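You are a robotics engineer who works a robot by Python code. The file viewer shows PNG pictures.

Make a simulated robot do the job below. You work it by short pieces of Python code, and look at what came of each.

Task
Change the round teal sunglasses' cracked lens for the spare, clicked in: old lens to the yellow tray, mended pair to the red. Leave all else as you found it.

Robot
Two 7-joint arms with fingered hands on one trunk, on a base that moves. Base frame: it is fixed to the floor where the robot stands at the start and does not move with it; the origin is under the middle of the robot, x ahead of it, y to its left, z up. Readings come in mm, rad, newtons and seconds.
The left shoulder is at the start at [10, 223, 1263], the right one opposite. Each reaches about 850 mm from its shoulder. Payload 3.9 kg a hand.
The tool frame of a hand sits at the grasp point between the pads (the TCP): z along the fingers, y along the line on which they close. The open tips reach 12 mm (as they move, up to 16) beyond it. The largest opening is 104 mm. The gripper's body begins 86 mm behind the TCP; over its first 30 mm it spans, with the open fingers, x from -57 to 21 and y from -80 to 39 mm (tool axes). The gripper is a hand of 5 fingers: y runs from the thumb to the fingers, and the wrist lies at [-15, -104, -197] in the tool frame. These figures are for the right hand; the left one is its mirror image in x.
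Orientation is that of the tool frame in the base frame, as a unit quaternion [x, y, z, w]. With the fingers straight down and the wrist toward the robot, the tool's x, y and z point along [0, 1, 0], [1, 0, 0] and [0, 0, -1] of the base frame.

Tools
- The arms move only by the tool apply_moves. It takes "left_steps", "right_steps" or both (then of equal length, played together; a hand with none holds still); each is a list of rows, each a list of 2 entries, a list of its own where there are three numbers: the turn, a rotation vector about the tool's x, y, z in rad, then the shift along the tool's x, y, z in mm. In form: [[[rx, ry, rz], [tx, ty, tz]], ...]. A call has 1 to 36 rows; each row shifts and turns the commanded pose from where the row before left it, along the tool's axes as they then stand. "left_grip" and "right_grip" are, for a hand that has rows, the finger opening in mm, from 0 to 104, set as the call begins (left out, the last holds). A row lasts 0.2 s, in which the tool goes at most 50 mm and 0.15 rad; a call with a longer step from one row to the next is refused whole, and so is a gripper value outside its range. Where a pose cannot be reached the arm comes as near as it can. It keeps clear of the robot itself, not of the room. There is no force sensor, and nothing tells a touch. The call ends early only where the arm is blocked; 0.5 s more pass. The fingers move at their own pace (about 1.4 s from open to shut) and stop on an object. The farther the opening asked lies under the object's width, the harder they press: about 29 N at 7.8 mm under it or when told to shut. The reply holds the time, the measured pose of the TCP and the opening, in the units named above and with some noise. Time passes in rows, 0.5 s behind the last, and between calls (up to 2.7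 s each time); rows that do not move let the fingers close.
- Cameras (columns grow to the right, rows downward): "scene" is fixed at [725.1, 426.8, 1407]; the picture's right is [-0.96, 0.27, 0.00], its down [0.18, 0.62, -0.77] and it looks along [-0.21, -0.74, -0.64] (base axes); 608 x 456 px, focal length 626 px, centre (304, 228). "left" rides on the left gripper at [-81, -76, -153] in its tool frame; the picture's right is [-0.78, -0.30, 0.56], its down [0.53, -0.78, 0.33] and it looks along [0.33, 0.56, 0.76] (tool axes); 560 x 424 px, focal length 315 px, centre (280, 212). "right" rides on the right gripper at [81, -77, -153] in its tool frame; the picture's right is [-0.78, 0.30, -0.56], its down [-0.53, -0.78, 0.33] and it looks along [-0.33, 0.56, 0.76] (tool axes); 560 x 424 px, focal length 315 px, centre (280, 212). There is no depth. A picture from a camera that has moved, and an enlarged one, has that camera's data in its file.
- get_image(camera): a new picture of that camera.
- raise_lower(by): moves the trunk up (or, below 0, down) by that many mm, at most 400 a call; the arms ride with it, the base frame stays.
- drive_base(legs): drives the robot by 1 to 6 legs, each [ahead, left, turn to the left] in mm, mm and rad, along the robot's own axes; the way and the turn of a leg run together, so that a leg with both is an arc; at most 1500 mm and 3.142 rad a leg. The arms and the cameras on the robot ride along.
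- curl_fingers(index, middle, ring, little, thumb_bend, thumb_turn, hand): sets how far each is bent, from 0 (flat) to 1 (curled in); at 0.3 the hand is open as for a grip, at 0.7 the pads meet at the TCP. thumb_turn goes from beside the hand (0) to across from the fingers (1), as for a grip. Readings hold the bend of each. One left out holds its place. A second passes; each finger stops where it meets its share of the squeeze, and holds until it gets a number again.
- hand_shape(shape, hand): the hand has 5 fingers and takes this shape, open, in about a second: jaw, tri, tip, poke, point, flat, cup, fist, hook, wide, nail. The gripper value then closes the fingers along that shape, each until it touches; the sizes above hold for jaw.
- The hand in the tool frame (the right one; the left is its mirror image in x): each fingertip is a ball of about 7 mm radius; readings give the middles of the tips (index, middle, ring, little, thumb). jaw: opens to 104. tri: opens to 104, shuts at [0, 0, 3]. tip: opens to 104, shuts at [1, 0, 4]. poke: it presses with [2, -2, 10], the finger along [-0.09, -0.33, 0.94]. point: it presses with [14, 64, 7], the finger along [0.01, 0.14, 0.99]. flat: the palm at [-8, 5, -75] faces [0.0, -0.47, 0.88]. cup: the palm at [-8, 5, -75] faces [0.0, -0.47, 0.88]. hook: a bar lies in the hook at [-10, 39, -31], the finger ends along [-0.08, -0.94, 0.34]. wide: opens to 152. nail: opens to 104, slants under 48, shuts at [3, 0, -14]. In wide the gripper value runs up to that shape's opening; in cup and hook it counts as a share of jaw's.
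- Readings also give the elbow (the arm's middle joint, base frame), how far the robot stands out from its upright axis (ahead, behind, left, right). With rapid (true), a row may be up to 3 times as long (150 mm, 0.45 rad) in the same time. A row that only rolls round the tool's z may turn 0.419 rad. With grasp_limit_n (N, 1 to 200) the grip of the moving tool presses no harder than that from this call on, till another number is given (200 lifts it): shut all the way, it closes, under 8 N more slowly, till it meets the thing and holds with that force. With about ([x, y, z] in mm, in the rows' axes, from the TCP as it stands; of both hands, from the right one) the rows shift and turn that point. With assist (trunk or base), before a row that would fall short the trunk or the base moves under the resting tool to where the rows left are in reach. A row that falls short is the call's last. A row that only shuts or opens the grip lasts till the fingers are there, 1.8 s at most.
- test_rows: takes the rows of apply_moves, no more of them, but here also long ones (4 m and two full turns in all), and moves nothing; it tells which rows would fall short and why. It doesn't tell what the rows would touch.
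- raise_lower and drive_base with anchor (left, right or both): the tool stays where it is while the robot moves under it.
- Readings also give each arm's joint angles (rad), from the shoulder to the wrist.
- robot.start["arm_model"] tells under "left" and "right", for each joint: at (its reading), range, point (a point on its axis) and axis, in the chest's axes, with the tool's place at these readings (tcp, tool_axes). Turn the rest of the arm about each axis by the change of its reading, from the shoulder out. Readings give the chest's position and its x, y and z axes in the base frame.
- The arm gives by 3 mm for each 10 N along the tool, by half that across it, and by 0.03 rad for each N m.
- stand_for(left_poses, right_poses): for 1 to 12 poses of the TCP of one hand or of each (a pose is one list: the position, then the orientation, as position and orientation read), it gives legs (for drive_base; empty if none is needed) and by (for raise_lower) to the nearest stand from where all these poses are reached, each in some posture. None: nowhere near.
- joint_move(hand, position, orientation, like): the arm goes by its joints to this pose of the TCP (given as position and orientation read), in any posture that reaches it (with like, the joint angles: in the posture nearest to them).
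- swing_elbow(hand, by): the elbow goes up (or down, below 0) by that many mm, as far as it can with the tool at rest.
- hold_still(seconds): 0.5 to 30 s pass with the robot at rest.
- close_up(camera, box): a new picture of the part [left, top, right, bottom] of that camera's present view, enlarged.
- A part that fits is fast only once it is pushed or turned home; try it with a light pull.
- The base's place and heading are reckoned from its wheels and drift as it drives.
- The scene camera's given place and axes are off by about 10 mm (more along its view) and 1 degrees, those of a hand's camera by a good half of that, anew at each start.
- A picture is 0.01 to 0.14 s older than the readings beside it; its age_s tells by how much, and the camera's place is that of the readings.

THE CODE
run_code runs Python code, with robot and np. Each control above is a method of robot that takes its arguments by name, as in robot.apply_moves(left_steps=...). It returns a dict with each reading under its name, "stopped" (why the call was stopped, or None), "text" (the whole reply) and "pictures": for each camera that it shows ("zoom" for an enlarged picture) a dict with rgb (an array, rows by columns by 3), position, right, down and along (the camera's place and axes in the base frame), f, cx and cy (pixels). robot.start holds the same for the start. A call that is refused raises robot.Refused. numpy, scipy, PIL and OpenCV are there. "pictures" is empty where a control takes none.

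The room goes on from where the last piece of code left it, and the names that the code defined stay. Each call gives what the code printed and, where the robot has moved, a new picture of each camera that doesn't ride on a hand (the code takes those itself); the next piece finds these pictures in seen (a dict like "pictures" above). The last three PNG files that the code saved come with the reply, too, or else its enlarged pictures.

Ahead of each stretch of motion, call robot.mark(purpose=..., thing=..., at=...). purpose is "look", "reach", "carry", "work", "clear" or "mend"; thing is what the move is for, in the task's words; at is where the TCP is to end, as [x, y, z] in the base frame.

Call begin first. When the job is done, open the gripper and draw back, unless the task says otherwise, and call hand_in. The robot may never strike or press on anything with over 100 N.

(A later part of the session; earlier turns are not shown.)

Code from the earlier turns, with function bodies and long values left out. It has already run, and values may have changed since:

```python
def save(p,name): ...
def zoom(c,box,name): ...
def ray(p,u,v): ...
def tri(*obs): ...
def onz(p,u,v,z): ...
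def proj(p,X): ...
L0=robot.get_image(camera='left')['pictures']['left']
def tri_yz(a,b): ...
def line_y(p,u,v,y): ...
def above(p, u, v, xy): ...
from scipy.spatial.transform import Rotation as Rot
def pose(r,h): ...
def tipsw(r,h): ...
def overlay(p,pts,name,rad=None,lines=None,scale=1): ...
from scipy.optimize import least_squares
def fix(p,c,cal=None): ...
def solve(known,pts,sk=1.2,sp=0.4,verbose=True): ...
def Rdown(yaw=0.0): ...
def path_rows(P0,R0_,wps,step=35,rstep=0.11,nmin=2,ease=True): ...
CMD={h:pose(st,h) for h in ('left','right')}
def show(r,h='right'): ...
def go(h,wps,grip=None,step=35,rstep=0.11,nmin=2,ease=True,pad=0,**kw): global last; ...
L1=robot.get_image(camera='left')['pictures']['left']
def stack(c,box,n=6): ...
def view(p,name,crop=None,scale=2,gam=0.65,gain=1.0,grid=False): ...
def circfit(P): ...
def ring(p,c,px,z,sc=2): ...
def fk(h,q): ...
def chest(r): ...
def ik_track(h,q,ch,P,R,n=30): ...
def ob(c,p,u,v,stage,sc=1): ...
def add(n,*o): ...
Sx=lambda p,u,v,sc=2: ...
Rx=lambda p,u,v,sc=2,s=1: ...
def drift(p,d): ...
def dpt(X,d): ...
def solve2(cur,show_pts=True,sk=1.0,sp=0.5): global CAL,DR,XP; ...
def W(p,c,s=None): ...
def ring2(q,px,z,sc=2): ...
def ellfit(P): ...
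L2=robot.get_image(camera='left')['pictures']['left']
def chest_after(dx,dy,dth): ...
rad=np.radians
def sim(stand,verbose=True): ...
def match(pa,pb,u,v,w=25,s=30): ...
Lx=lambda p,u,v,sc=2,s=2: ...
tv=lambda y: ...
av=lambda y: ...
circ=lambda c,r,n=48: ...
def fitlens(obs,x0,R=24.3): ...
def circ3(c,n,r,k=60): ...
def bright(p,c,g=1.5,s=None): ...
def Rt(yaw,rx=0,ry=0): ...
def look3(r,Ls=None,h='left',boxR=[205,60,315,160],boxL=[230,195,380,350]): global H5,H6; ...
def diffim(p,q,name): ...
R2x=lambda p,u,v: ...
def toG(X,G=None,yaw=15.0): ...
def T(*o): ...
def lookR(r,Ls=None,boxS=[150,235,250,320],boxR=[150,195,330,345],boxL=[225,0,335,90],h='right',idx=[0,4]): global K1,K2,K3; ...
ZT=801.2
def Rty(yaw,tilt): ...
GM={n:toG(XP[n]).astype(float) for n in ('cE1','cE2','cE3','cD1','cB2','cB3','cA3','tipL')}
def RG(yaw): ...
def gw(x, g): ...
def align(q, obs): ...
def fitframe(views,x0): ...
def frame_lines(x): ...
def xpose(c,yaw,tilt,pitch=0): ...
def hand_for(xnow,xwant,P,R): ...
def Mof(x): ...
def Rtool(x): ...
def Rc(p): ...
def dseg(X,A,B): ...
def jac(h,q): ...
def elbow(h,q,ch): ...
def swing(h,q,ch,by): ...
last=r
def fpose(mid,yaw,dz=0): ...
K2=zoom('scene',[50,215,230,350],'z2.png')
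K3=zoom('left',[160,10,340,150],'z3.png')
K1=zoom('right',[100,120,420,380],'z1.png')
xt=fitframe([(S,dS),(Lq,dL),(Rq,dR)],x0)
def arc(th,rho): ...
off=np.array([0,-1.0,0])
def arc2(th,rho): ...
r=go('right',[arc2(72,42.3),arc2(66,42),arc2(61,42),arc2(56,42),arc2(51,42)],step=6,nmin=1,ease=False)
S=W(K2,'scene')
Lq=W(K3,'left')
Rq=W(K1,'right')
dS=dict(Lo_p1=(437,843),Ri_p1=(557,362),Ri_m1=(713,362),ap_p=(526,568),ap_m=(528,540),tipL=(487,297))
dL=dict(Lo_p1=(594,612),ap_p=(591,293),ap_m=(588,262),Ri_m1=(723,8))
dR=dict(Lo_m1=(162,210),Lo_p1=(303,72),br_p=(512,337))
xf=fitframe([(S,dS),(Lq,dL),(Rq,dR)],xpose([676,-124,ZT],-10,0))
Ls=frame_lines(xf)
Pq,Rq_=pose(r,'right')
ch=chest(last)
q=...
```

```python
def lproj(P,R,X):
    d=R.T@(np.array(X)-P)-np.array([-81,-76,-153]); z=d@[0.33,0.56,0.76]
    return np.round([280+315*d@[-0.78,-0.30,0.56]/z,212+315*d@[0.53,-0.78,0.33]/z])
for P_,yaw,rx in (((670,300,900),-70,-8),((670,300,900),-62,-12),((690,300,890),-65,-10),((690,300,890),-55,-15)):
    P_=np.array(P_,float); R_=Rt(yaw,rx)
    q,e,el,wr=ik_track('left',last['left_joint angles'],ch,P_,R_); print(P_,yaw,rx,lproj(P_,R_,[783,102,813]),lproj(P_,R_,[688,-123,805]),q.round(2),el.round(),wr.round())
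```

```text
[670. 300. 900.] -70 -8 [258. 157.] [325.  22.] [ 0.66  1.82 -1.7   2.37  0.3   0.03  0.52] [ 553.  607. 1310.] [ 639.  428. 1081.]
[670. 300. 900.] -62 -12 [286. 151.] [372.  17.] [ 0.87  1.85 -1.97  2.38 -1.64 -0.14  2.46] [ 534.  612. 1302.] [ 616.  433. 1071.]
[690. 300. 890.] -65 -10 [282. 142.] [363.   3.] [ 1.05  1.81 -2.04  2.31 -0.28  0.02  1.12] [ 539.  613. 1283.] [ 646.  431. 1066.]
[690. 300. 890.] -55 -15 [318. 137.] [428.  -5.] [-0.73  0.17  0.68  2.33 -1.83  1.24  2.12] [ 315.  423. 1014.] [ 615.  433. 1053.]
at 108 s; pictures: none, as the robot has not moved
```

```python
for P_,yaw,rx in (((780,310,885),-90,-1),((790,310,885),-90,-8),((760,310,885),-95,-8),((800,300,885),-100,-10)):
    P_=np.array(P_,float); R_=Rt(yaw,rx)
    q,e,el,wr=ik_track('left',last['left_joint angles'],ch,P_,R_); print(P_,yaw,rx,lproj(P_,R_,[783,102,813]),lproj(P_,R_,[688,-123,805]),q.round(2),el.round(),wr.round())
pic=robot.start['pictures']; print(pic.keys())
view(pic['scene'],'z1.png',gam=0.7,gain=1.3)
if 'left' in pic: view(pic['left'],'z2.png',gam=0.7,gain=1.2)
```

```text
[780. 310. 885.] -90 -1 [260. 124.] [274.  -7.] [-0.08  1.54 -0.53  1.97  2.04 -0.65 -1.27] [ 608.  593. 1242.] [ 795.  418. 1080.]
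[790. 310. 885.] -90 -8 [282. 136.] [301.  20.] [-0.23  1.52 -0.4   1.87  2.3  -0.68 -1.55] [ 604.  594. 1234.] [ 805.  441. 1066.]
[760. 310. 885.] -95 -8 [252. 161.] [267.  49.] [-0.23  1.6  -0.48  1.94  2.41 -0.64 -1.7 ] [ 609.  593. 1257.] [ 786.  439. 1066.]
[800. 300. 885.] -100 -10 [272. 158.] [274.  56.] [-0.04  1.34 -0.41  1.76  2.14 -0.98 -1.55] [ 604.  584. 1178.] [ 839.  432. 1061.]
dict_keys(['scene', 'right', 'left'])
at 108 s; pictures: z1.png, z2.png
```

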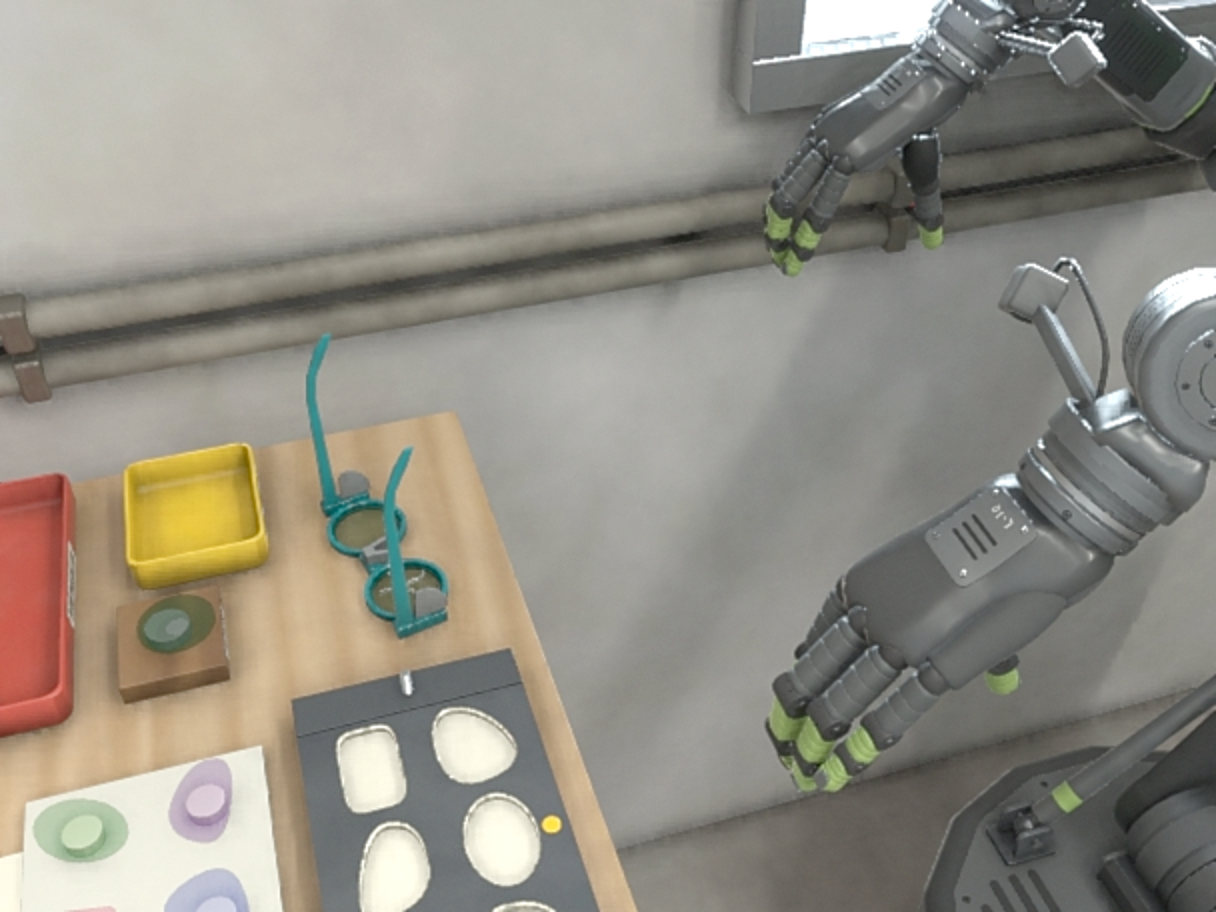

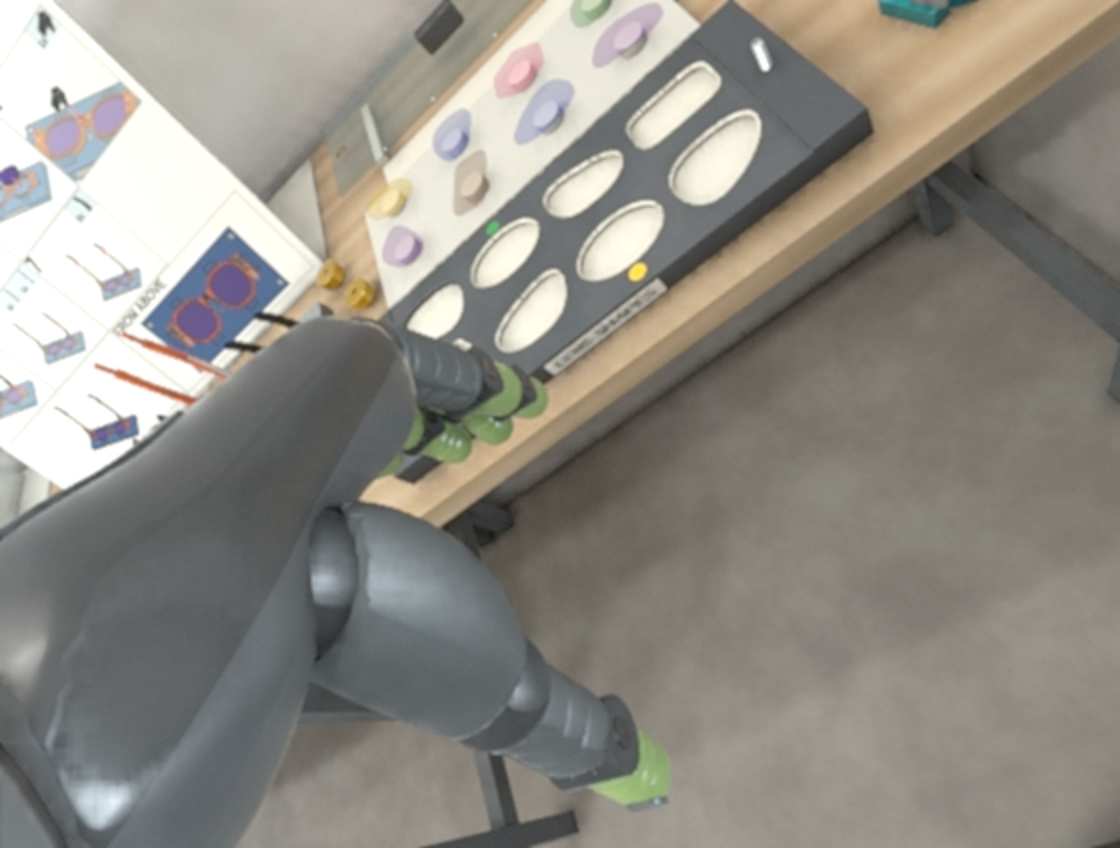

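```python
found={}
def scan(n,o,d=0):
    if isinstance(o,dict):
        if 'rgb' in o and 'position' in o:
            found.setdefault((tuple(np.round(o['position'],0)),round(float(o['f']))),(n,o)); return
        if d<3:
            for k,v in list(o.items()): scan(n+'/'+str(k),v,d+1)
    elif isinstance(o,(list,tuple)) and d<2 and len(o)<50:
        for k,v in enumerate(o): scan(n+'/'+str(k),v,d+1)
for n,o in list(globals().items()):
    if not n.startswith('_') and n!='found': scan(n,o)
for k,(n,o) in found.items():
    if k[1]<400:
        uv=proj(o,np.array([760,330,805.])); print(n,[float(v) for v in k[0]],np.round(o['along'],2),uv.round())
```

```text
R0 [236.0, -221.0, 1075.0] [ 0.56 -0.33 -0.76] [-144. -401.]
L0 [404.0, 13.0, 1070.0] [ 0.56  0.33 -0.76] [154. 200.]
L [298.0, 178.0, 1165.0] [ 0.55  0.34 -0.76] [251. 125.]
L1 [294.0, 179.0, 1164.0] [ 0.55  0.34 -0.76] [250. 124.]
R1 [539.0, -118.0, 1075.0] [ 0.56 -0.33 -0.76] [-483. -356.]
L2 [599.0, 282.0, 1163.0] [ 0.56  0.34 -0.76] [375. 228.]
R2 [539.0, -114.0, 1075.0] [ 0.56 -0.33 -0.76] [-459. -346.]
L3 [734.0, 152.0, 1163.0] [ 0.64  0.13 -0.76] [354. 455.]
L5 [730.0, -110.0, 1024.0] [ 0.52 -0.38 -0.76] [ 2028. 10401.]
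H8 [729.0, -111.0, 981.0] [ 0.53 -0.38 -0.76] [ -779. -8376.]
L6 [683.0, 188.0, 1020.0] [ 0.33 -0.57 -0.75] [574. 875.]
R3 [594.0, -103.0, 989.0] [ 0.63 -0.18 -0.75] [-316. -440.]
R4 [610.0, -132.0, 998.0] [ 0.62 -0.18 -0.76] [-414. -512.]
O3 [822.0, -88.0, 1014.0] [ 0.09 -0.56 -0.82] [ 1607. -1468.]
at 108 s; pictures: none, as the robot has not moved
```

```python
view(L2,'z1.png',gam=0.8,gain=1.1); view(L1,'z2.png',gam=0.8,gain=1.1); view(L0,'z3.png',gam=0.8,gain=1.1)
```

```text
at 108 s; pictures: z1.png, z2.png, z3.png
```

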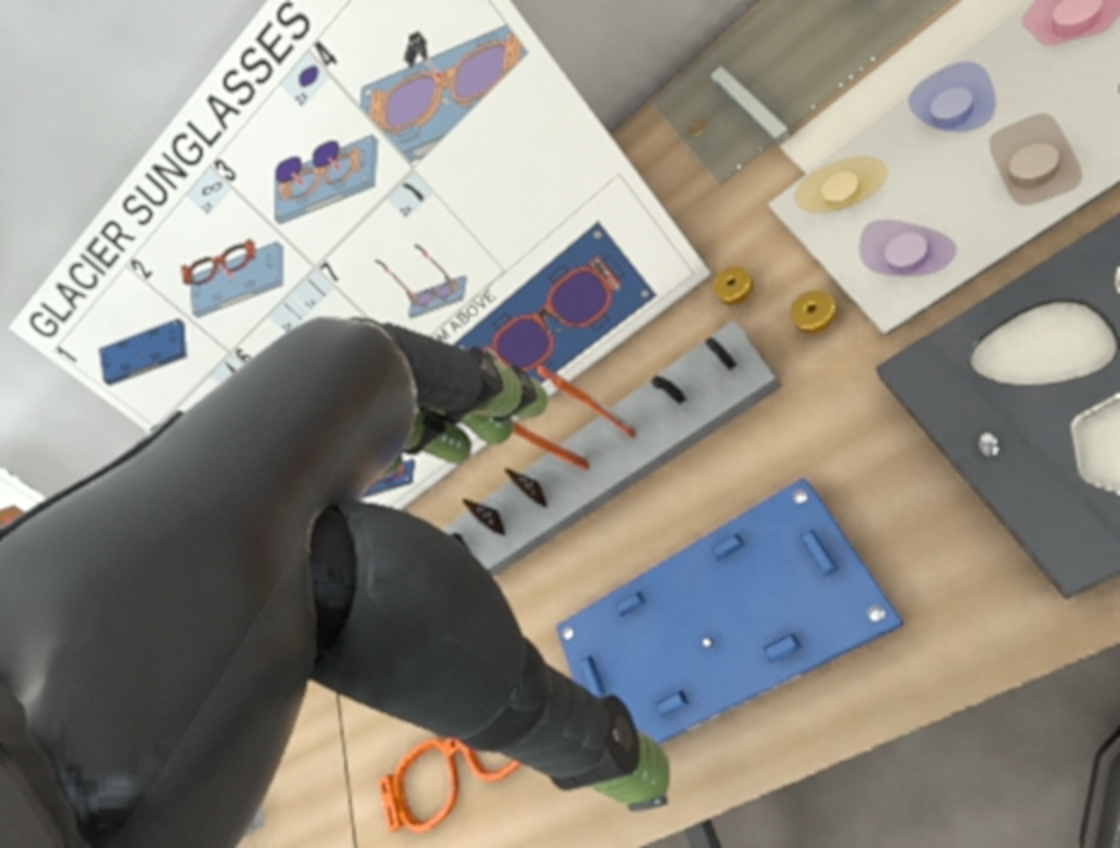

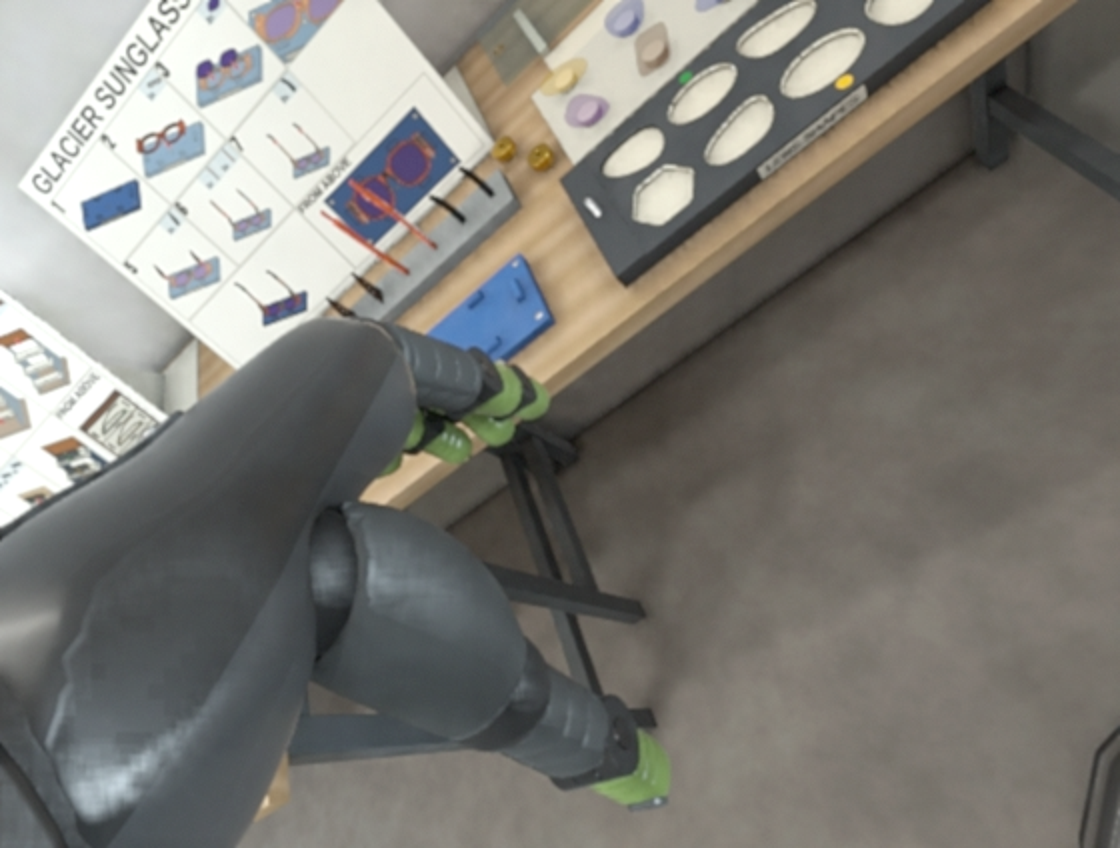

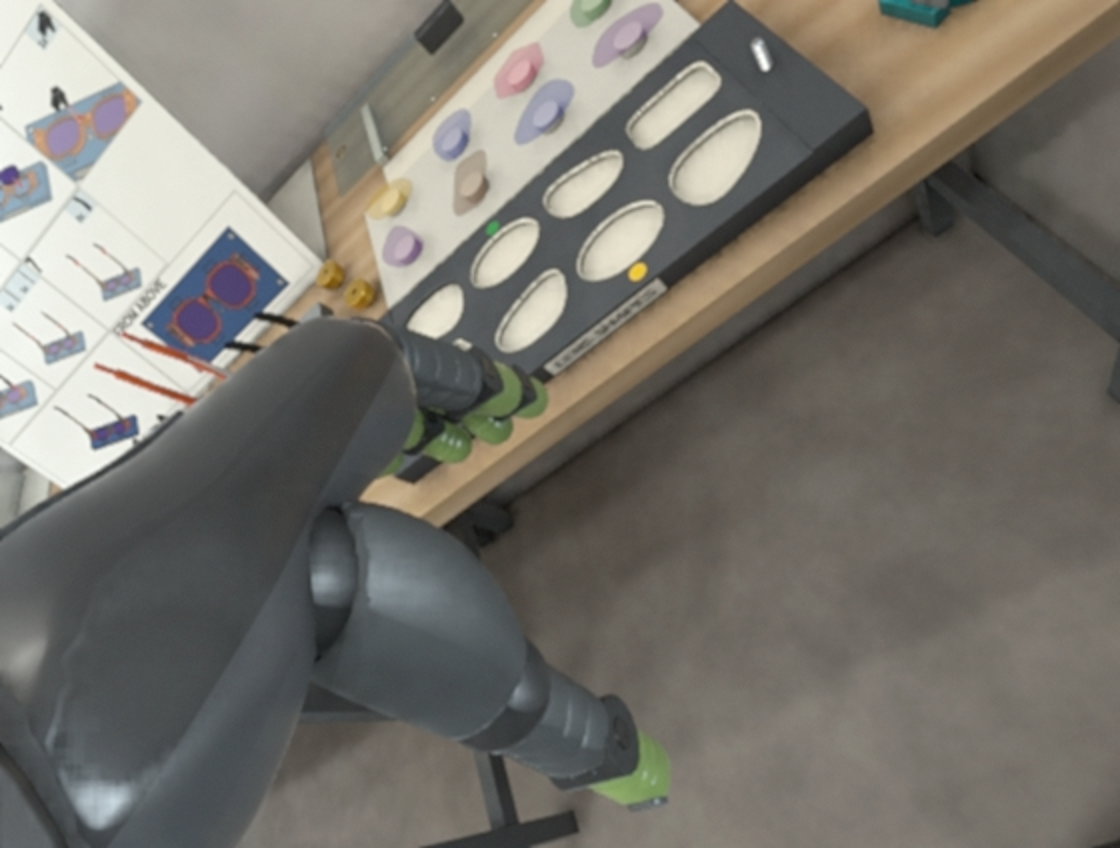

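```python
for n,(a,b) in dict(black1=((708,340),(461,168)),black2=((653,378),(433,198)),red1=((485,350),(349,180)),red1base=((634,435),(436,247)),signBR=((711,272),(493,140)),signTL=((10,327),(20,185)),gold=((813,308),(541,155))).items():
    print(n,tri((L2,a[0]/2,a[1]/2),(L1,b[0]/2,b[1]/2)))
for P_,yaw,rx in (((760,290,900),-95,-8),((750,290,910),-100,-10),((740,290,910),-95,-10),((720,285,900),-105,-10),((720,285,900),-90,-10)):
    P_=np.array(P_,float); R_=Rt(yaw,rx)
    q,e,el,wr=ik_track('left',last['left_joint angles'],ch,P_,R_); print(P_,yaw,rx,lproj(P_,R_,[783,102,813]),lproj(P_,R_,[688,-123,805]),q.round(2),el.round(),wr.round())
```

```text
black1 (array([807.8, 311.9, 862. ]), [1.2, 1.2])
black2 (array([810.7, 350.8, 857.3]), [1.3, 1.3])
red1 (array([884.2, 426.3, 888.9]), [7.6, 7.6])
red1base (array([809.2, 387.5, 817.7]), [0.5, 0.5])
signBR (array([887.4, 290.5, 813.4]), [0.1, 0.1])
signTL (array([1026.3,  707.6, 1060.3]), [0.9, 0.9])
gold (array([820.1, 254.2, 809.7]), [1.1, 1.1])
[760. 290. 900.] -95 -8 [264. 177.] [276.  61.] [-0.18  1.58 -0.47  1.99  2.3  -0.64 -1.55] [ 609.  593. 1254.] [ 786.  419. 1081.]
[750. 290. 910.] -100 -10 [257. 201.] [264.  91.] [-0.18  1.61 -0.47  1.99  2.39 -0.71 -1.68] [ 610.  593. 1262.] [ 789.  422. 1086.]
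[740. 290. 910.] -95 -10 [261. 196.] [276.  81.] [-0.15  1.69 -0.59  2.06  2.53 -0.56 -1.76] [ 612.  591. 1287.] [ 767.  425. 1086.]
[720. 285. 900.] -105 -10 [228. 226.] [233. 115.] [-0.19  1.61 -0.52  2.04  2.35 -0.7  -1.72] [ 609.  593. 1260.] [ 770.  414. 1076.]
[720. 285. 900.] -90 -10 [253. 194.] [281.  72.] [-0.09  1.71 -0.75  2.13  2.61 -0.4  -1.83] [ 609.  591. 1294.] [ 735.  422. 1076.]
at 108 s; pictures: none, as the robot has not moved
```

```python
def go2(wL,wR,stepL=30,stepR=30,rstep=0.11,**kw):
    global last
    a=path_rows(*CMD['left'],wL,stepL,rstep,2,True); b=path_rows(*CMD['right'],wR,stepR,rstep,2,True)
    n=max(len(a),len(b)); z=[[0,0,0],[0,0,0]]
    a+= [z]*(n-len(a)); b+=[z]*(n-len(b))
    if kw.pop('test',False): return n,robot.test_rows(left_steps=a,right_steps=b)['text'][:500]
    r=robot.apply_moves(left_steps=a,right_steps=b,**kw); last=r
    CMD['left']=(np.array(wL[-1][0],float),wL[-1][1]); CMD['right']=(np.array(wR[-1][0],float),wR[-1][1])
    show(r,'left'); show(r,'right'); print(n,'rows'); return r
KL0=zoom('left',[250,240,360,340],'z3.png')   # the spare from the left hand's present place
wL=[(np.array([765,170,892.]),Rt(-89,-3)),(np.array([765,295,897.]),Rt(-88,-6))]
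wR=[(np.array([660,-146,890.]),Rt(-10,5,-3)),(np.array([700,-140,975.]),Rt(-6,-2,0)),(np.array([770,-40,984.]),Rt(38,-5,4)),(np.array([797,85,925.]),Rt(82,-1,11))]
print(go2(wL,wR,test=True))
ch=chest(last); q=last['right_joint angles']
for w in wR:
    q,e,el,wr=ik_track('right',q,ch,*w,16); print(w[0].round(1),round(e,1),q.round(2),el.round(),wr.round(),round(dseg(gw(xf,GM['tipL']),el,wr)))
```

```text
(24, 'every row is in reach\nleft fingertips at the last pose, as now bent (base frame): [[756.0, 267.0, 894.0], [773.0, 267.0, 894.0], [788.0, 309.0, 950.0], [799.0, 311.0, 954.0], [762.0, 324.0, 889.0]]\nright fingertips at the last pose, as now bent (base frame): [[793.0, 118.0, 921.0], [810.0, 115.0, 918.0], [832.0, 74.0, 972.0], [843.0, 71.0, 976.0], [793.0, 57.0, 920.0]]')
[ 660. -146.  890.] 0.0 [ 0.05  0.37 -0.55  2.31  0.05 -1.66  0.49] [ 328. -243.  954.] [ 574. -135. 1096.] 198
[ 700. -140.  975.] 0.0 [ 0.24  0.3  -0.49  2.38  0.17 -1.79  0.43] [ 392. -245.  961.] [ 588. -143. 1168.] 244
[770. -40. 984.] 0.0 [ 0.5   0.21 -0.57  2.02  0.73 -1.56 -0.09] [ 474. -241.  987.] [ 692. -137. 1170.] 196
[797.  85. 925.] 0.0 [ 0.76 -0.11 -0.79  1.27  1.1  -1.57 -0.76] [ 571. -161. 1038.] [ 833.  -29. 1114.] 125
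at 108 s; pictures: scene, z3.png
```

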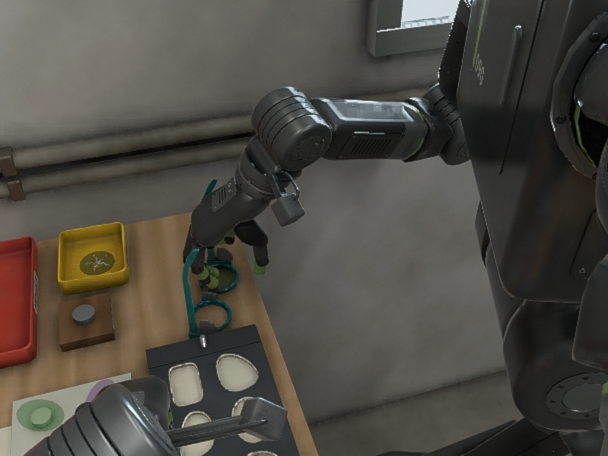

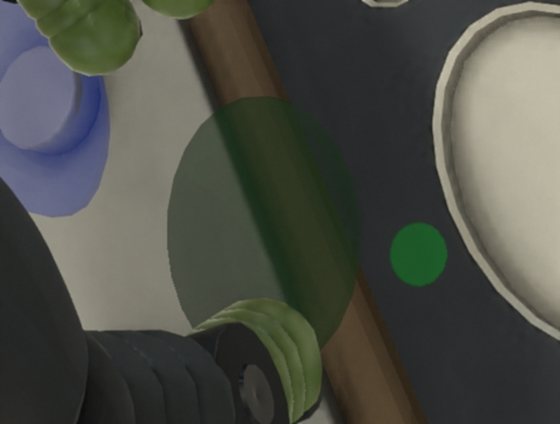

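```python
robot.mark(purpose='reach',thing='spare lens',at=[783,102,817])
r=go2(wL,wR,stepL=25,stepR=28,right_grip=58)
K1=zoom('right',[170,160,400,345],'z1.png'); view(K1,'z1.png',gam=0.7,gain=1.2)
K3=zoom('left',[220,100,340,190],'z3.png'); view(K3,'z3.png',gam=0.7,gain=1.2)
K2=zoom('scene',[160,240,290,345],'z2.png'); view(K2,'z2.png',gam=0.7,gain=1.4)
```

```text
t 114.1 stopped None left [764.  294.1 895.4] rot [ -4.84  -4.12 -87.39] open 40.5 elbow [609.2, 590.0, 1271.7] q [-0.159, 1.63, -0.539, 2.037, 2.269, -0.504, -1.426]
t 114.1 stopped None right [797.7  86.7 923.5] rot [ 9.56  7.08 81.67] open 57.1 elbow [585.7, -191.6, 1059.0] q [0.867, -0.028, -0.983, 1.271, 1.279, -1.435, -0.712]
25 rows
at 114 s; pictures: scene, z1.png, z3.png, z2.png
```

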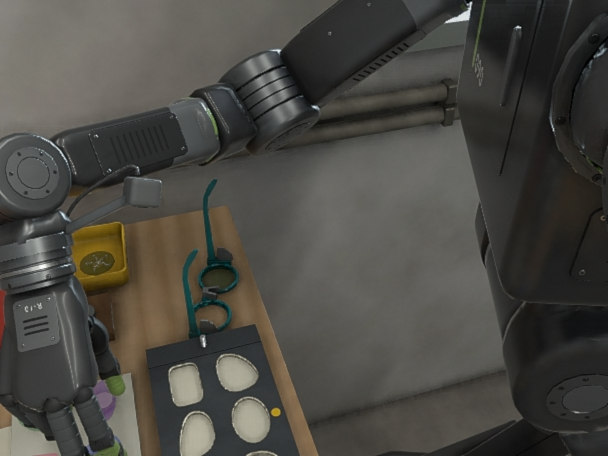

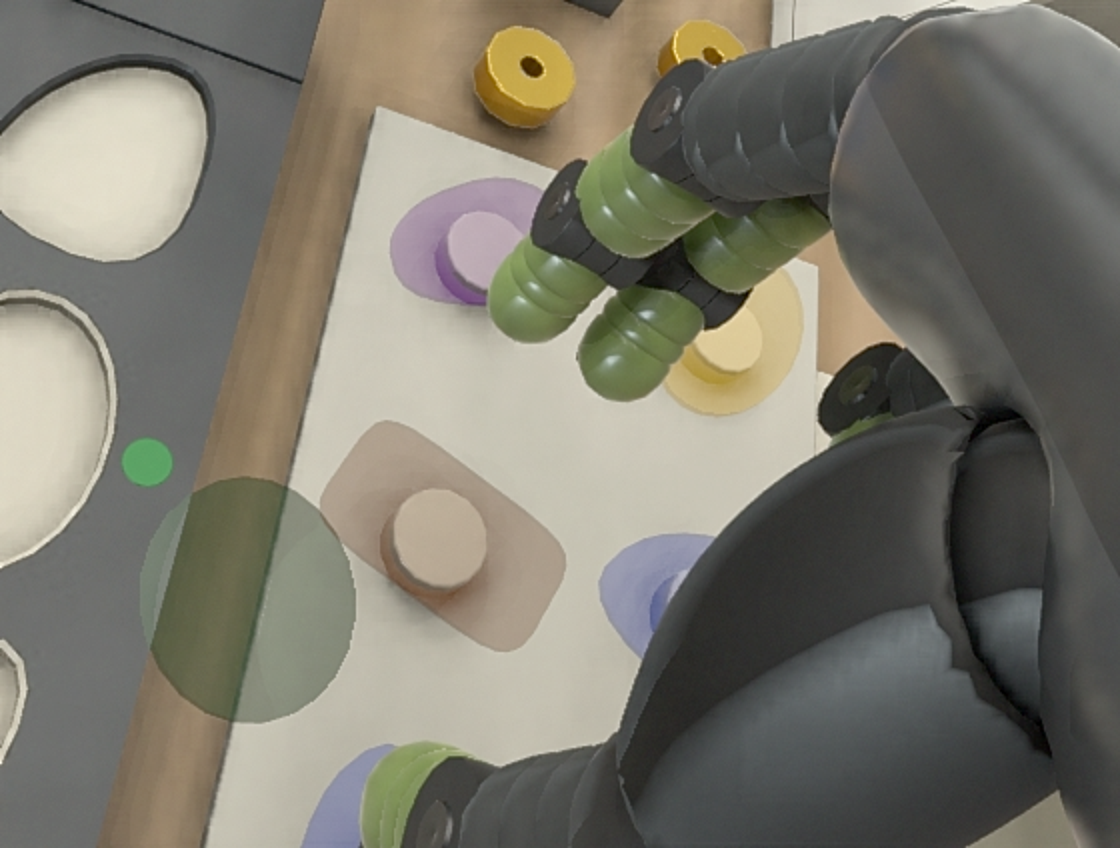

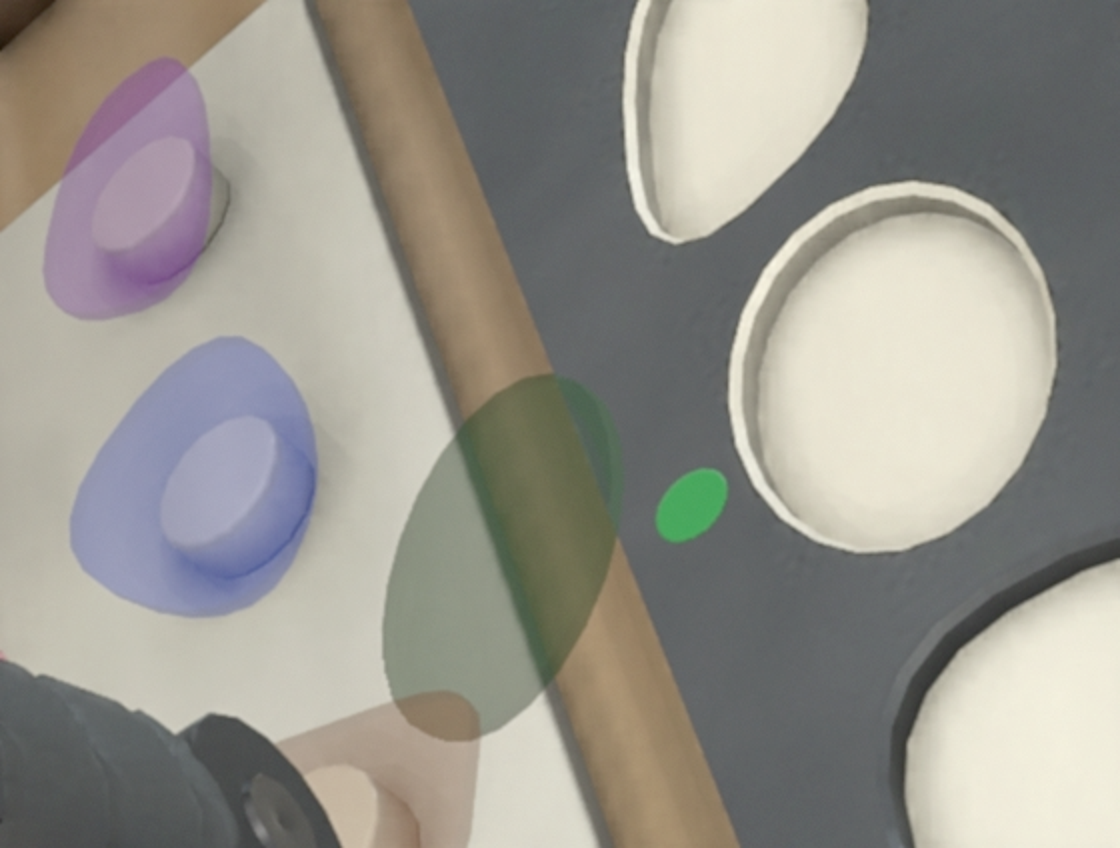

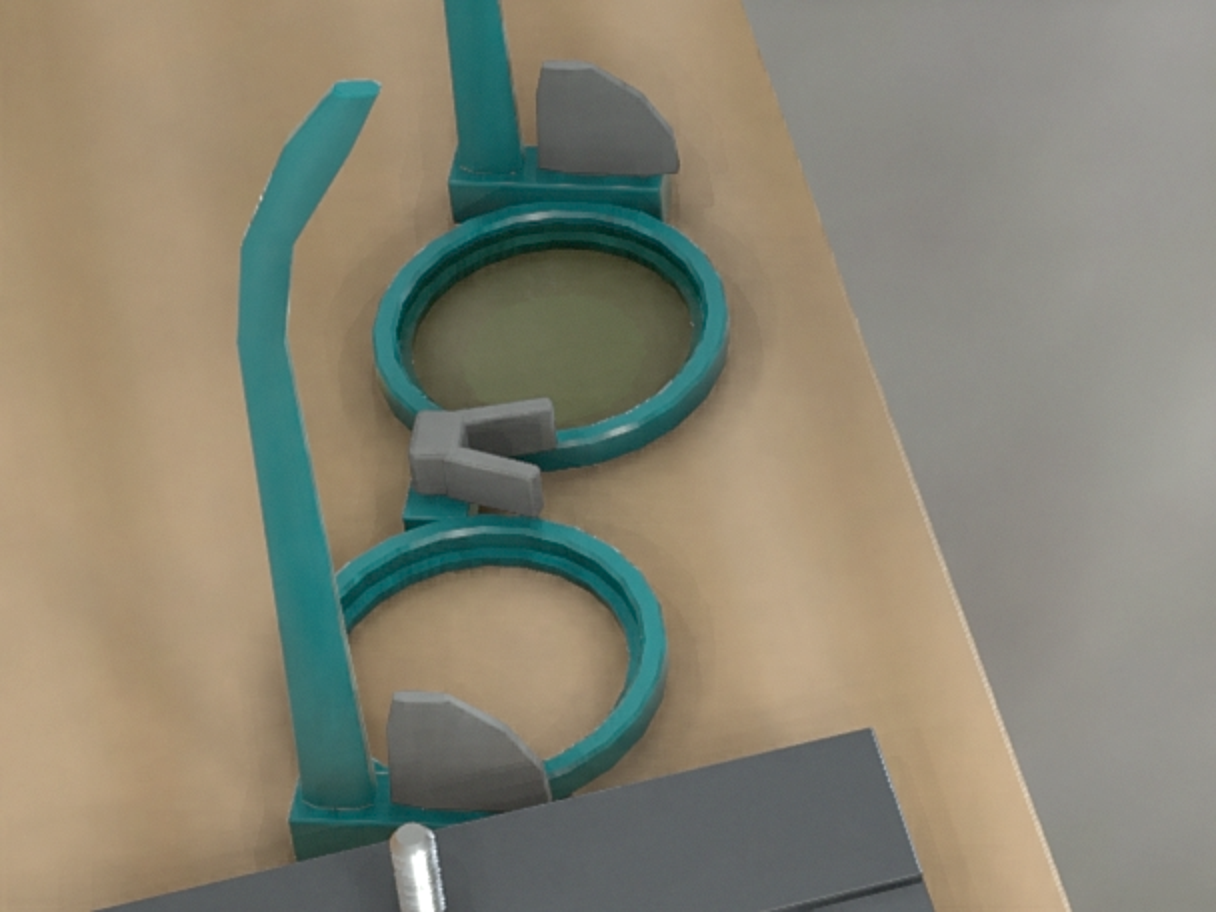

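```python
Rq=W(K1,'right'); Lq=W(K3,'left'); L0q=W(KL0,'left')
pR=[(247,477),(200,487),(165,520),(145,560),(140,600),(150,650),(175,692),(210,716),(250,723),(295,710),(330,680),(350,640),(356,600),(348,555),(325,515),(290,488)]
pL=[(555,374),(590,387),(612,420),(622,470),(618,530),(598,605),(560,675),(510,725),(460,742),(420,728),(392,690),(383,630),(392,555),(420,485),(460,425),(510,385)]
p0=[(2*a,2*b) for a,b in [(262,97),(220,108),(190,145),(172,190),(167,230),(175,285),(192,325),(300,110),(335,148),(353,195),(360,245),(352,295)]]
x0=[783,102,813,0.28,0]
for n,o in dict(R=[(Rq,pR)],L=[(Lq,pL)],L0=[(L0q,p0)],LL=[(Lq,pL),(L0q,p0)],all=[(Rq,pR),(Lq,pL),(L0q,p0)]).items(): print(n,fitlens(o,x0))
print('dot',tri((Rq,147/2,462/2),(Lq,692/2,505/2),(L0q,419,254)), tri((Lq,692/2,505/2),(L0q,419,254)), ring2(Rq,[(147,462)],818.5).round(1))
print('blue pad',tri((Lq,219/2,482/2),(L0q,35,98)))
print('box edge R',ring2(Rq,[(325,0),(215,410),(190,495),(152,645),(97,845)],818.5).round(1))
print('box edge L',ring2(Lq,[(408,0),(555,374),(618,535),(738,845)],818.5).round(1))
print('mat edge R',ring2(Rq,[(376,108),(290,485),(235,720),(207,845)],804).round(1))
print('mat edge L',ring2(Lq,[(312,0),(458,430),(545,690),(598,845)],804).round(1))
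for z in (812,816,820):
    print(z,'brown R',ring2(Rq,[(388,421),(321,497),(345,545),(505,652),(566,562)],z).round(1).tolist(),'L',ring2(Lq,[(440,690),(475,712),(468,845),(285,738)],z).round(1).tolist())
print('blue L',ring2(Lq,[(315,470),(295,570),(200,615),(72,520),(232,337)],816).round(1).tolist())
```

```text
R (array([784.3, 106.3, 807.8]), array([ 0.28 , -0.056,  0.958]), np.float64(16.6), np.float64(0.13))
L (array([786.6,  98.4, 811.1]), array([0.281, 0.068, 0.957]), np.float64(16.8), np.float64(0.15))
L0 (array([784.7, 101.6, 812.2]), array([0.286, 0.039, 0.957]), np.float64(16.8), np.float64(0.15))
LL (array([784.1, 103.3, 815.2]), array([0.296, 0.052, 0.954]), np.float64(17.5), np.float64(0.69))
all (array([783.5, 103.9, 816. ]), array([0.297, 0.047, 0.954]), np.float64(17.5), np.float64(0.72))
dot (array([755.5, 121.8, 820. ]), [0.5, 1.1, 1.0]) (array([756.4, 120.3, 817.9]), [0.8, 0.8]) [[755.3 122.8 818.5]]
blue pad (array([822.9,  52.5, 813.7]), [0.5, 0.5])
box edge R [[761.1 250.6 818.5]
 [764.9 137.7 818.5]
 [765.2 118.9 818.5]
 [766.6  88.9 818.5]
 [767.6  53.7 818.5]]
box edge L [[771.3  -7.7 818.5]
 [768.1  84.8 818.5]
 [767.  117.3 818.5]
 [765.4 170.5 818.5]]
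mat edge R [[782.7 236.1 804. ]
 [786.4 132.9 804. ]
 [787.9  83.1 804. ]
 [788.8  60.  804. ]]
mat edge L [[793.2 -51.8 804. ]
 [790.1  62.7 804. ]
 [788.7 116.3 804. ]
 [787.9 144.2 804. ]]
812 brown R [[802.3, 150.6, 812.0], [792.0, 129.2, 812.0], [799.4, 120.7, 812.0], [838.2, 108.4, 812.0], [848.8, 131.6, 812.0]] L [[798.9, 113.9, 812.0], [795.0, 121.1, 812.0], [800.7, 139.9, 812.0], [822.8, 103.8, 812.0]]
816 brown R [[801.4, 148.7, 816.0], [791.2, 127.6, 816.0], [798.5, 119.2, 816.0], [836.7, 107.1, 816.0], [847.2, 130.0, 816.0]] L [[796.9, 118.5, 816.0], [793.0, 125.6, 816.0], [798.6, 144.1, 816.0], [820.3, 108.6, 816.0]]
820 brown R [[800.5, 146.8, 820.0], [790.4, 125.9, 820.0], [797.6, 117.7, 820.0], [835.3, 105.8, 820.0], [845.6, 128.3, 820.0]] L [[794.8, 123.2, 820.0], [791.0, 130.1, 820.0], [796.5, 148.3, 820.0], [817.8, 113.4, 820.0]]
blue L [[806.7, 66.7, 816.0], [813.3, 81.8, 816.0], [829.5, 77.1, 816.0], [848.2, 40.4, 816.0], [814.8, 28.9, 816.0]]
at 114 s; pictures: none, as the robot has not moved
```

```python
def Rn_(n,yaw,rx=0):
    z=-np.array(n,float)/np.linalg.norm(n); y=tv(yaw); y=y-z*(y@z); y/=np.linalg.norm(y)
    return np.c_[np.cross(y,z),y,z]@Rot.from_euler('x',rad(rx)).as_matrix()
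SP=np.array([784.0,103.3,814.]); nS=np.array([0.287,0.035,0.957]); nS/=np.linalg.norm(nS)
Rs=Rn_(nS,95,-1)
Ps=SP+3.5*nS
ch=chest(last); q=last['right_joint angles']
for w in [(Ps+32*nS,Rs),(Ps,Rs)]:
    q,e,el,wr=ik_track('right',q,ch,*w,16); print(w[0].round(1),round(e,1),q.round(2),el.round(),wr.round(),round(dseg(gw(xf,GM['tipL']),el,wr)))
r=robot.hand_shape(shape='tip',hand='right')
r=go('right',[(Ps+32*nS,Rs)],grip=56,step=18,pad=1)
print(r['right_fingertips'])
K1=zoom('right',[190,190,350,350],'z1.png'); K3=zoom('left',[235,105,335,180],'z3.png')
T=tipsw(r,'right')[[0,4]]
overlay(bright(K1,'right',1.3),T,'z1.png',7,scale=2); overlay(bright(K3,'left',1.2),T,'z3.png',7,scale=2)
```

```text
[794.2 104.5 848. ] 0.0 [ 0.9  -0.23 -1.04  0.74  1.36 -1.47 -1.14] [ 604. -125. 1076.] [ 874.    5. 1032.] 116
[785.  103.4 817.4] 0.0 [ 0.86 -0.24 -1.05  0.7   1.35 -1.43 -1.19] [ 597. -122. 1066.] [ 865.    4. 1001.] 97
t 117.2 stopped None right [796.  105.7 846.2] rot [12.71 13.81 94.36] open 55.7 elbow [616.5, -139.8, 1095.2] q [1.004, -0.209, -1.304, 0.717, 1.639, -1.356, -1.14]
 err [ 1.8  1.2 -1.8] 7 rows
[[-0.6, 35.3, 4.2], [-8.9, -4.3, -46.8], [-25.3, -7.3, -55.6], [-36.1, -8.9, -61.2], [0.5, -34.3, 3.0]]
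at 117 s; pictures: scene, z1.png, z3.png
```

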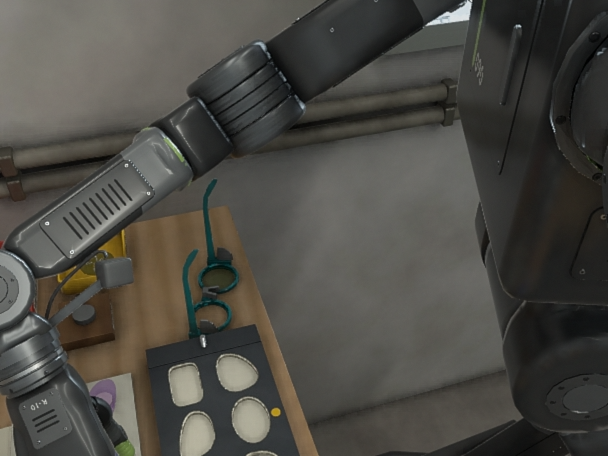

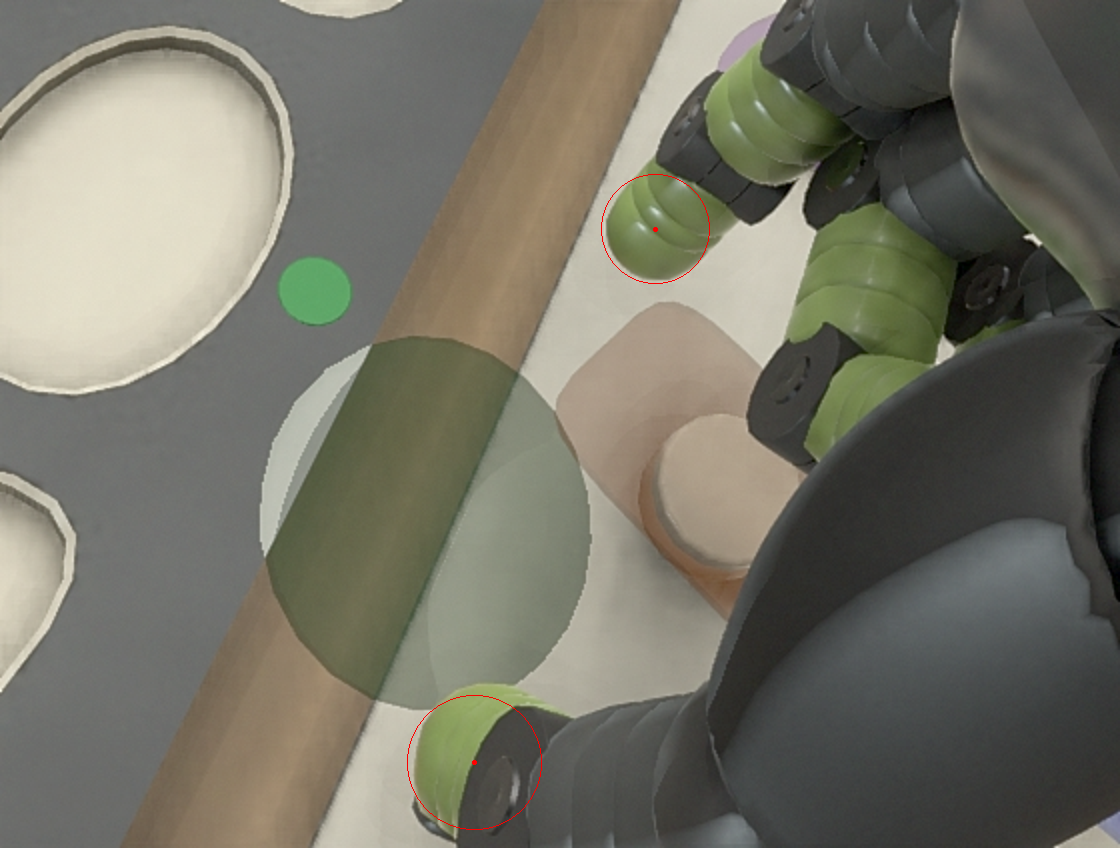

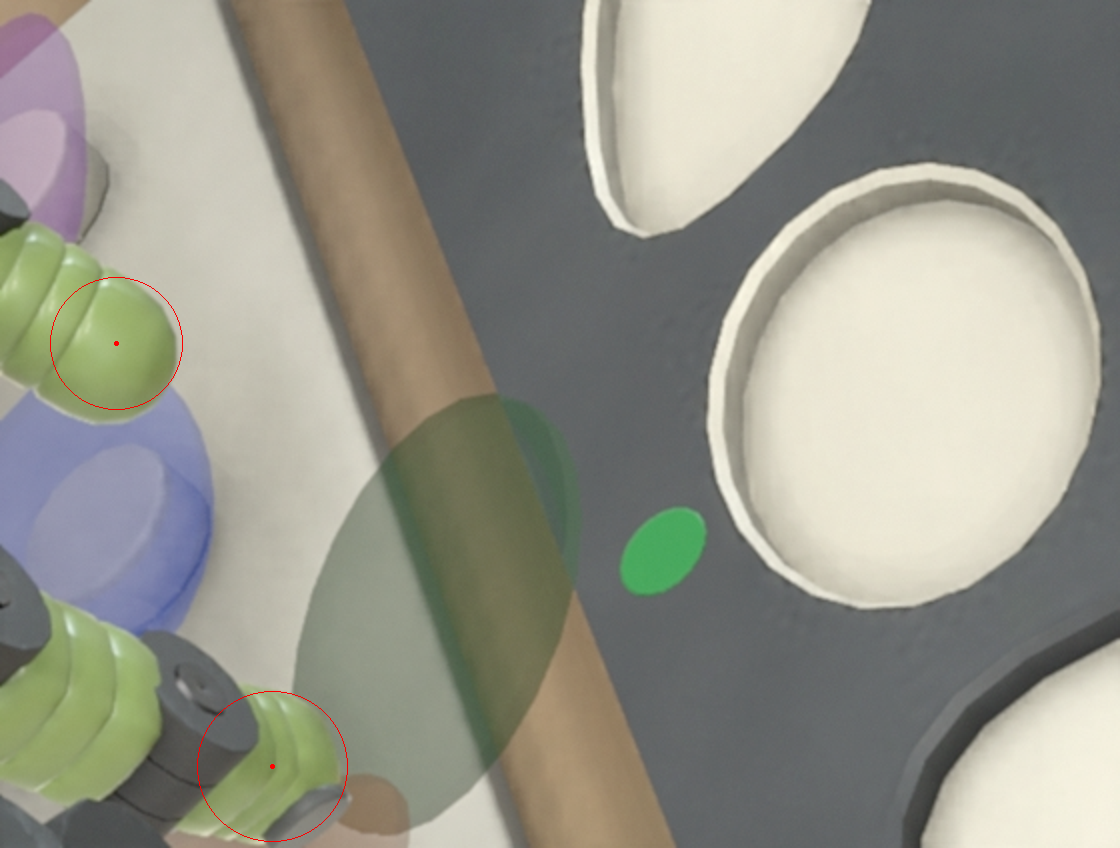

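```python
Rq2=W(K1,'right'); Lq2=W(K3,'left')
pR2=[(420,336),(372,345),(320,372),(285,415),(265,465),(261,520),(272,580),(295,630),(335,675),(380,700),(420,710),(530,675),(570,620),(588,570),(590,510),(575,450),(550,405),(515,372),(470,345)]
pL2=[(495,394),(540,405),(568,445),(581,505),(576,585),(555,660),(522,730),(485,775),(440,812),(390,834),(350,825),(295,680),(302,620),(325,555),(360,492),(405,440),(450,407)]
def fitlensR(obs,x0):
    def f(x):
        n=np.array([x[3],x[4],1.]);n/=np.linalg.norm(n); out=[]
        for q,px in obs:
            for u,v in px:
                o,d=ray(q,u/2,v/2); X=o+d*((x[:3]-o)@n)/(d@n); out.append(np.linalg.norm(X-x[:3])-x[5])
        return np.array(out)
    s=least_squares(f,list(x0)+[24.3]); n=np.array([s.x[3],s.x[4],1.]);n/=np.linalg.norm(n)
    return s.x[:3].round(1),n.round(3),s.x[5].round(2),s.fun.std().round(2)
print('R',fitlens([(Rq2,pR2)],x0)); print('L',fitlens([(Lq2,pL2)],x0))
print('both',fitlensR([(Rq2,pR2),(Lq2,pL2)],x0))
print('RR',fitlensR([(Rq2,pR2),(Rq,pR)],x0))
print('index tri',tri((Rq2,656/2,231/2),(Lq2,265/2,763/2)),'read',T.round(1))
print('dot',tri((Rq2,315/2,290/2),(Lq2,663/2,551/2)))
print('box edge',ring2(Rq2,[(543,0),(372,345),(268,555),(122,845)],818.5).round(1).tolist())
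print('mat edge',ring2(Rq2,[(680,0),(518,370),(378,700),(312,845)],806).round(1).tolist())
print('brown',ring2(Rq2,[(557,408),(575,378),(650,307),(675,302)],817).round(1).tolist())
```

```text
R (array([785. , 105.8, 809.2]), array([0.275, 0.004, 0.962]), np.float64(15.9), np.float64(0.11))
L (array([786.9,  97.3, 810.1]), array([0.27 , 0.058, 0.961]), np.float64(16.0), np.float64(0.19))
both (array([784.6, 103.7, 815.3]), array([0.27 , 0.051, 0.962]), np.float64(23.87), np.float64(0.23))
RR (array([785.4, 108.5, 801.6]), array([ 0.277, -0.029,  0.961]), np.float64(24.96), np.float64(0.23))
index tri (array([792.5, 140.3, 842.5]), [0.1, 0.1]) read [[792.2 140.8 842. ]
 [797.7  71.4 843.4]]
dot (array([756.9, 121.8, 819.4]), [0.1, 0.1])
box edge [[764.6, 183.1, 818.5], [767.0, 119.1, 818.5], [768.2, 88.4, 818.5], [769.4, 53.2, 818.5]]
mat edge [[784.3, 206.5, 806.0], [786.8, 131.8, 806.0], [788.9, 82.4, 806.0], [789.2, 64.0, 806.0]]
brown [[793.0, 124.1, 817.0], [793.5, 129.3, 817.0], [799.1, 144.7, 817.0], [802.1, 147.4, 817.0]]
at 117 s; pictures: none, as the robot has not moved
```

```python
SP=np.array([784.3,104.2,815.0]); nS=np.array([0.272,0.04,0.961]); nS/=np.linalg.norm(nS)
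Rs=Rn_(nS,95.5,-1); Ps=SP+3.6*nS+0.5*Rs[:,0]-0.5*Rs[:,1]
err=pose(r,'right')[0]-CMD['right'][0]
r=go('right',[(Ps-err,Rs)],step=9,pad=1)
Pq,Rq_=pose(r,'right'); print('lens in tool',(Rq_.T@(SP-Pq)).round(1),(Rq_.T@nS).round(3)); print(r['right_fingertips'])
K1=zoom('right',[200,200,350,345],'z1.png'); K3=zoom('left',[240,120,320,180],'z3.png')
T=tipsw(r,'right')[[0,4]]; print(T.round(1))
def lring(c,n,R=23.9):
    e1=np.cross(n,[0,1,0]); e1/=np.linalg.norm(e1); e2=np.cross(n,e1)
    return [c+R*(np.cos(t)*e1+np.sin(t)*e2) for t in np.linspace(0,2*np.pi,60)]
overlay(bright(K1,'right',1.3),T,'z1.png',7,lines=[lring(SP,nS)],scale=2); overlay(bright(K3,'left',1.2),T,'z3.png',7,lines=[lring(SP,nS)],scale=2)
```

```text
t 118.5 stopped None right [783.8 104.3 819.9] rot [12.26 13.72 94.84] open 55.7 elbow [612.8, -145.0, 1094.4] q [0.995, -0.19, -1.422, 0.721, 1.724, -1.279, -1.175]
 err [ 0.8  1.7 -0.5] 6 rows
lens in tool [-1.8 -0.1  4.6] [ 0.007  0.011 -1.   ]
[[-0.6, 35.3, 4.2], [-8.9, -4.3, -46.8], [-25.3, -7.3, -55.6], [-36.1, -8.9, -61.2], [0.5, -34.3, 3.0]]
[[779.8 139.4 815.6]
 [785.8  70.  817.2]]
at 119 s; pictures: scene, z1.png, z3.png
```

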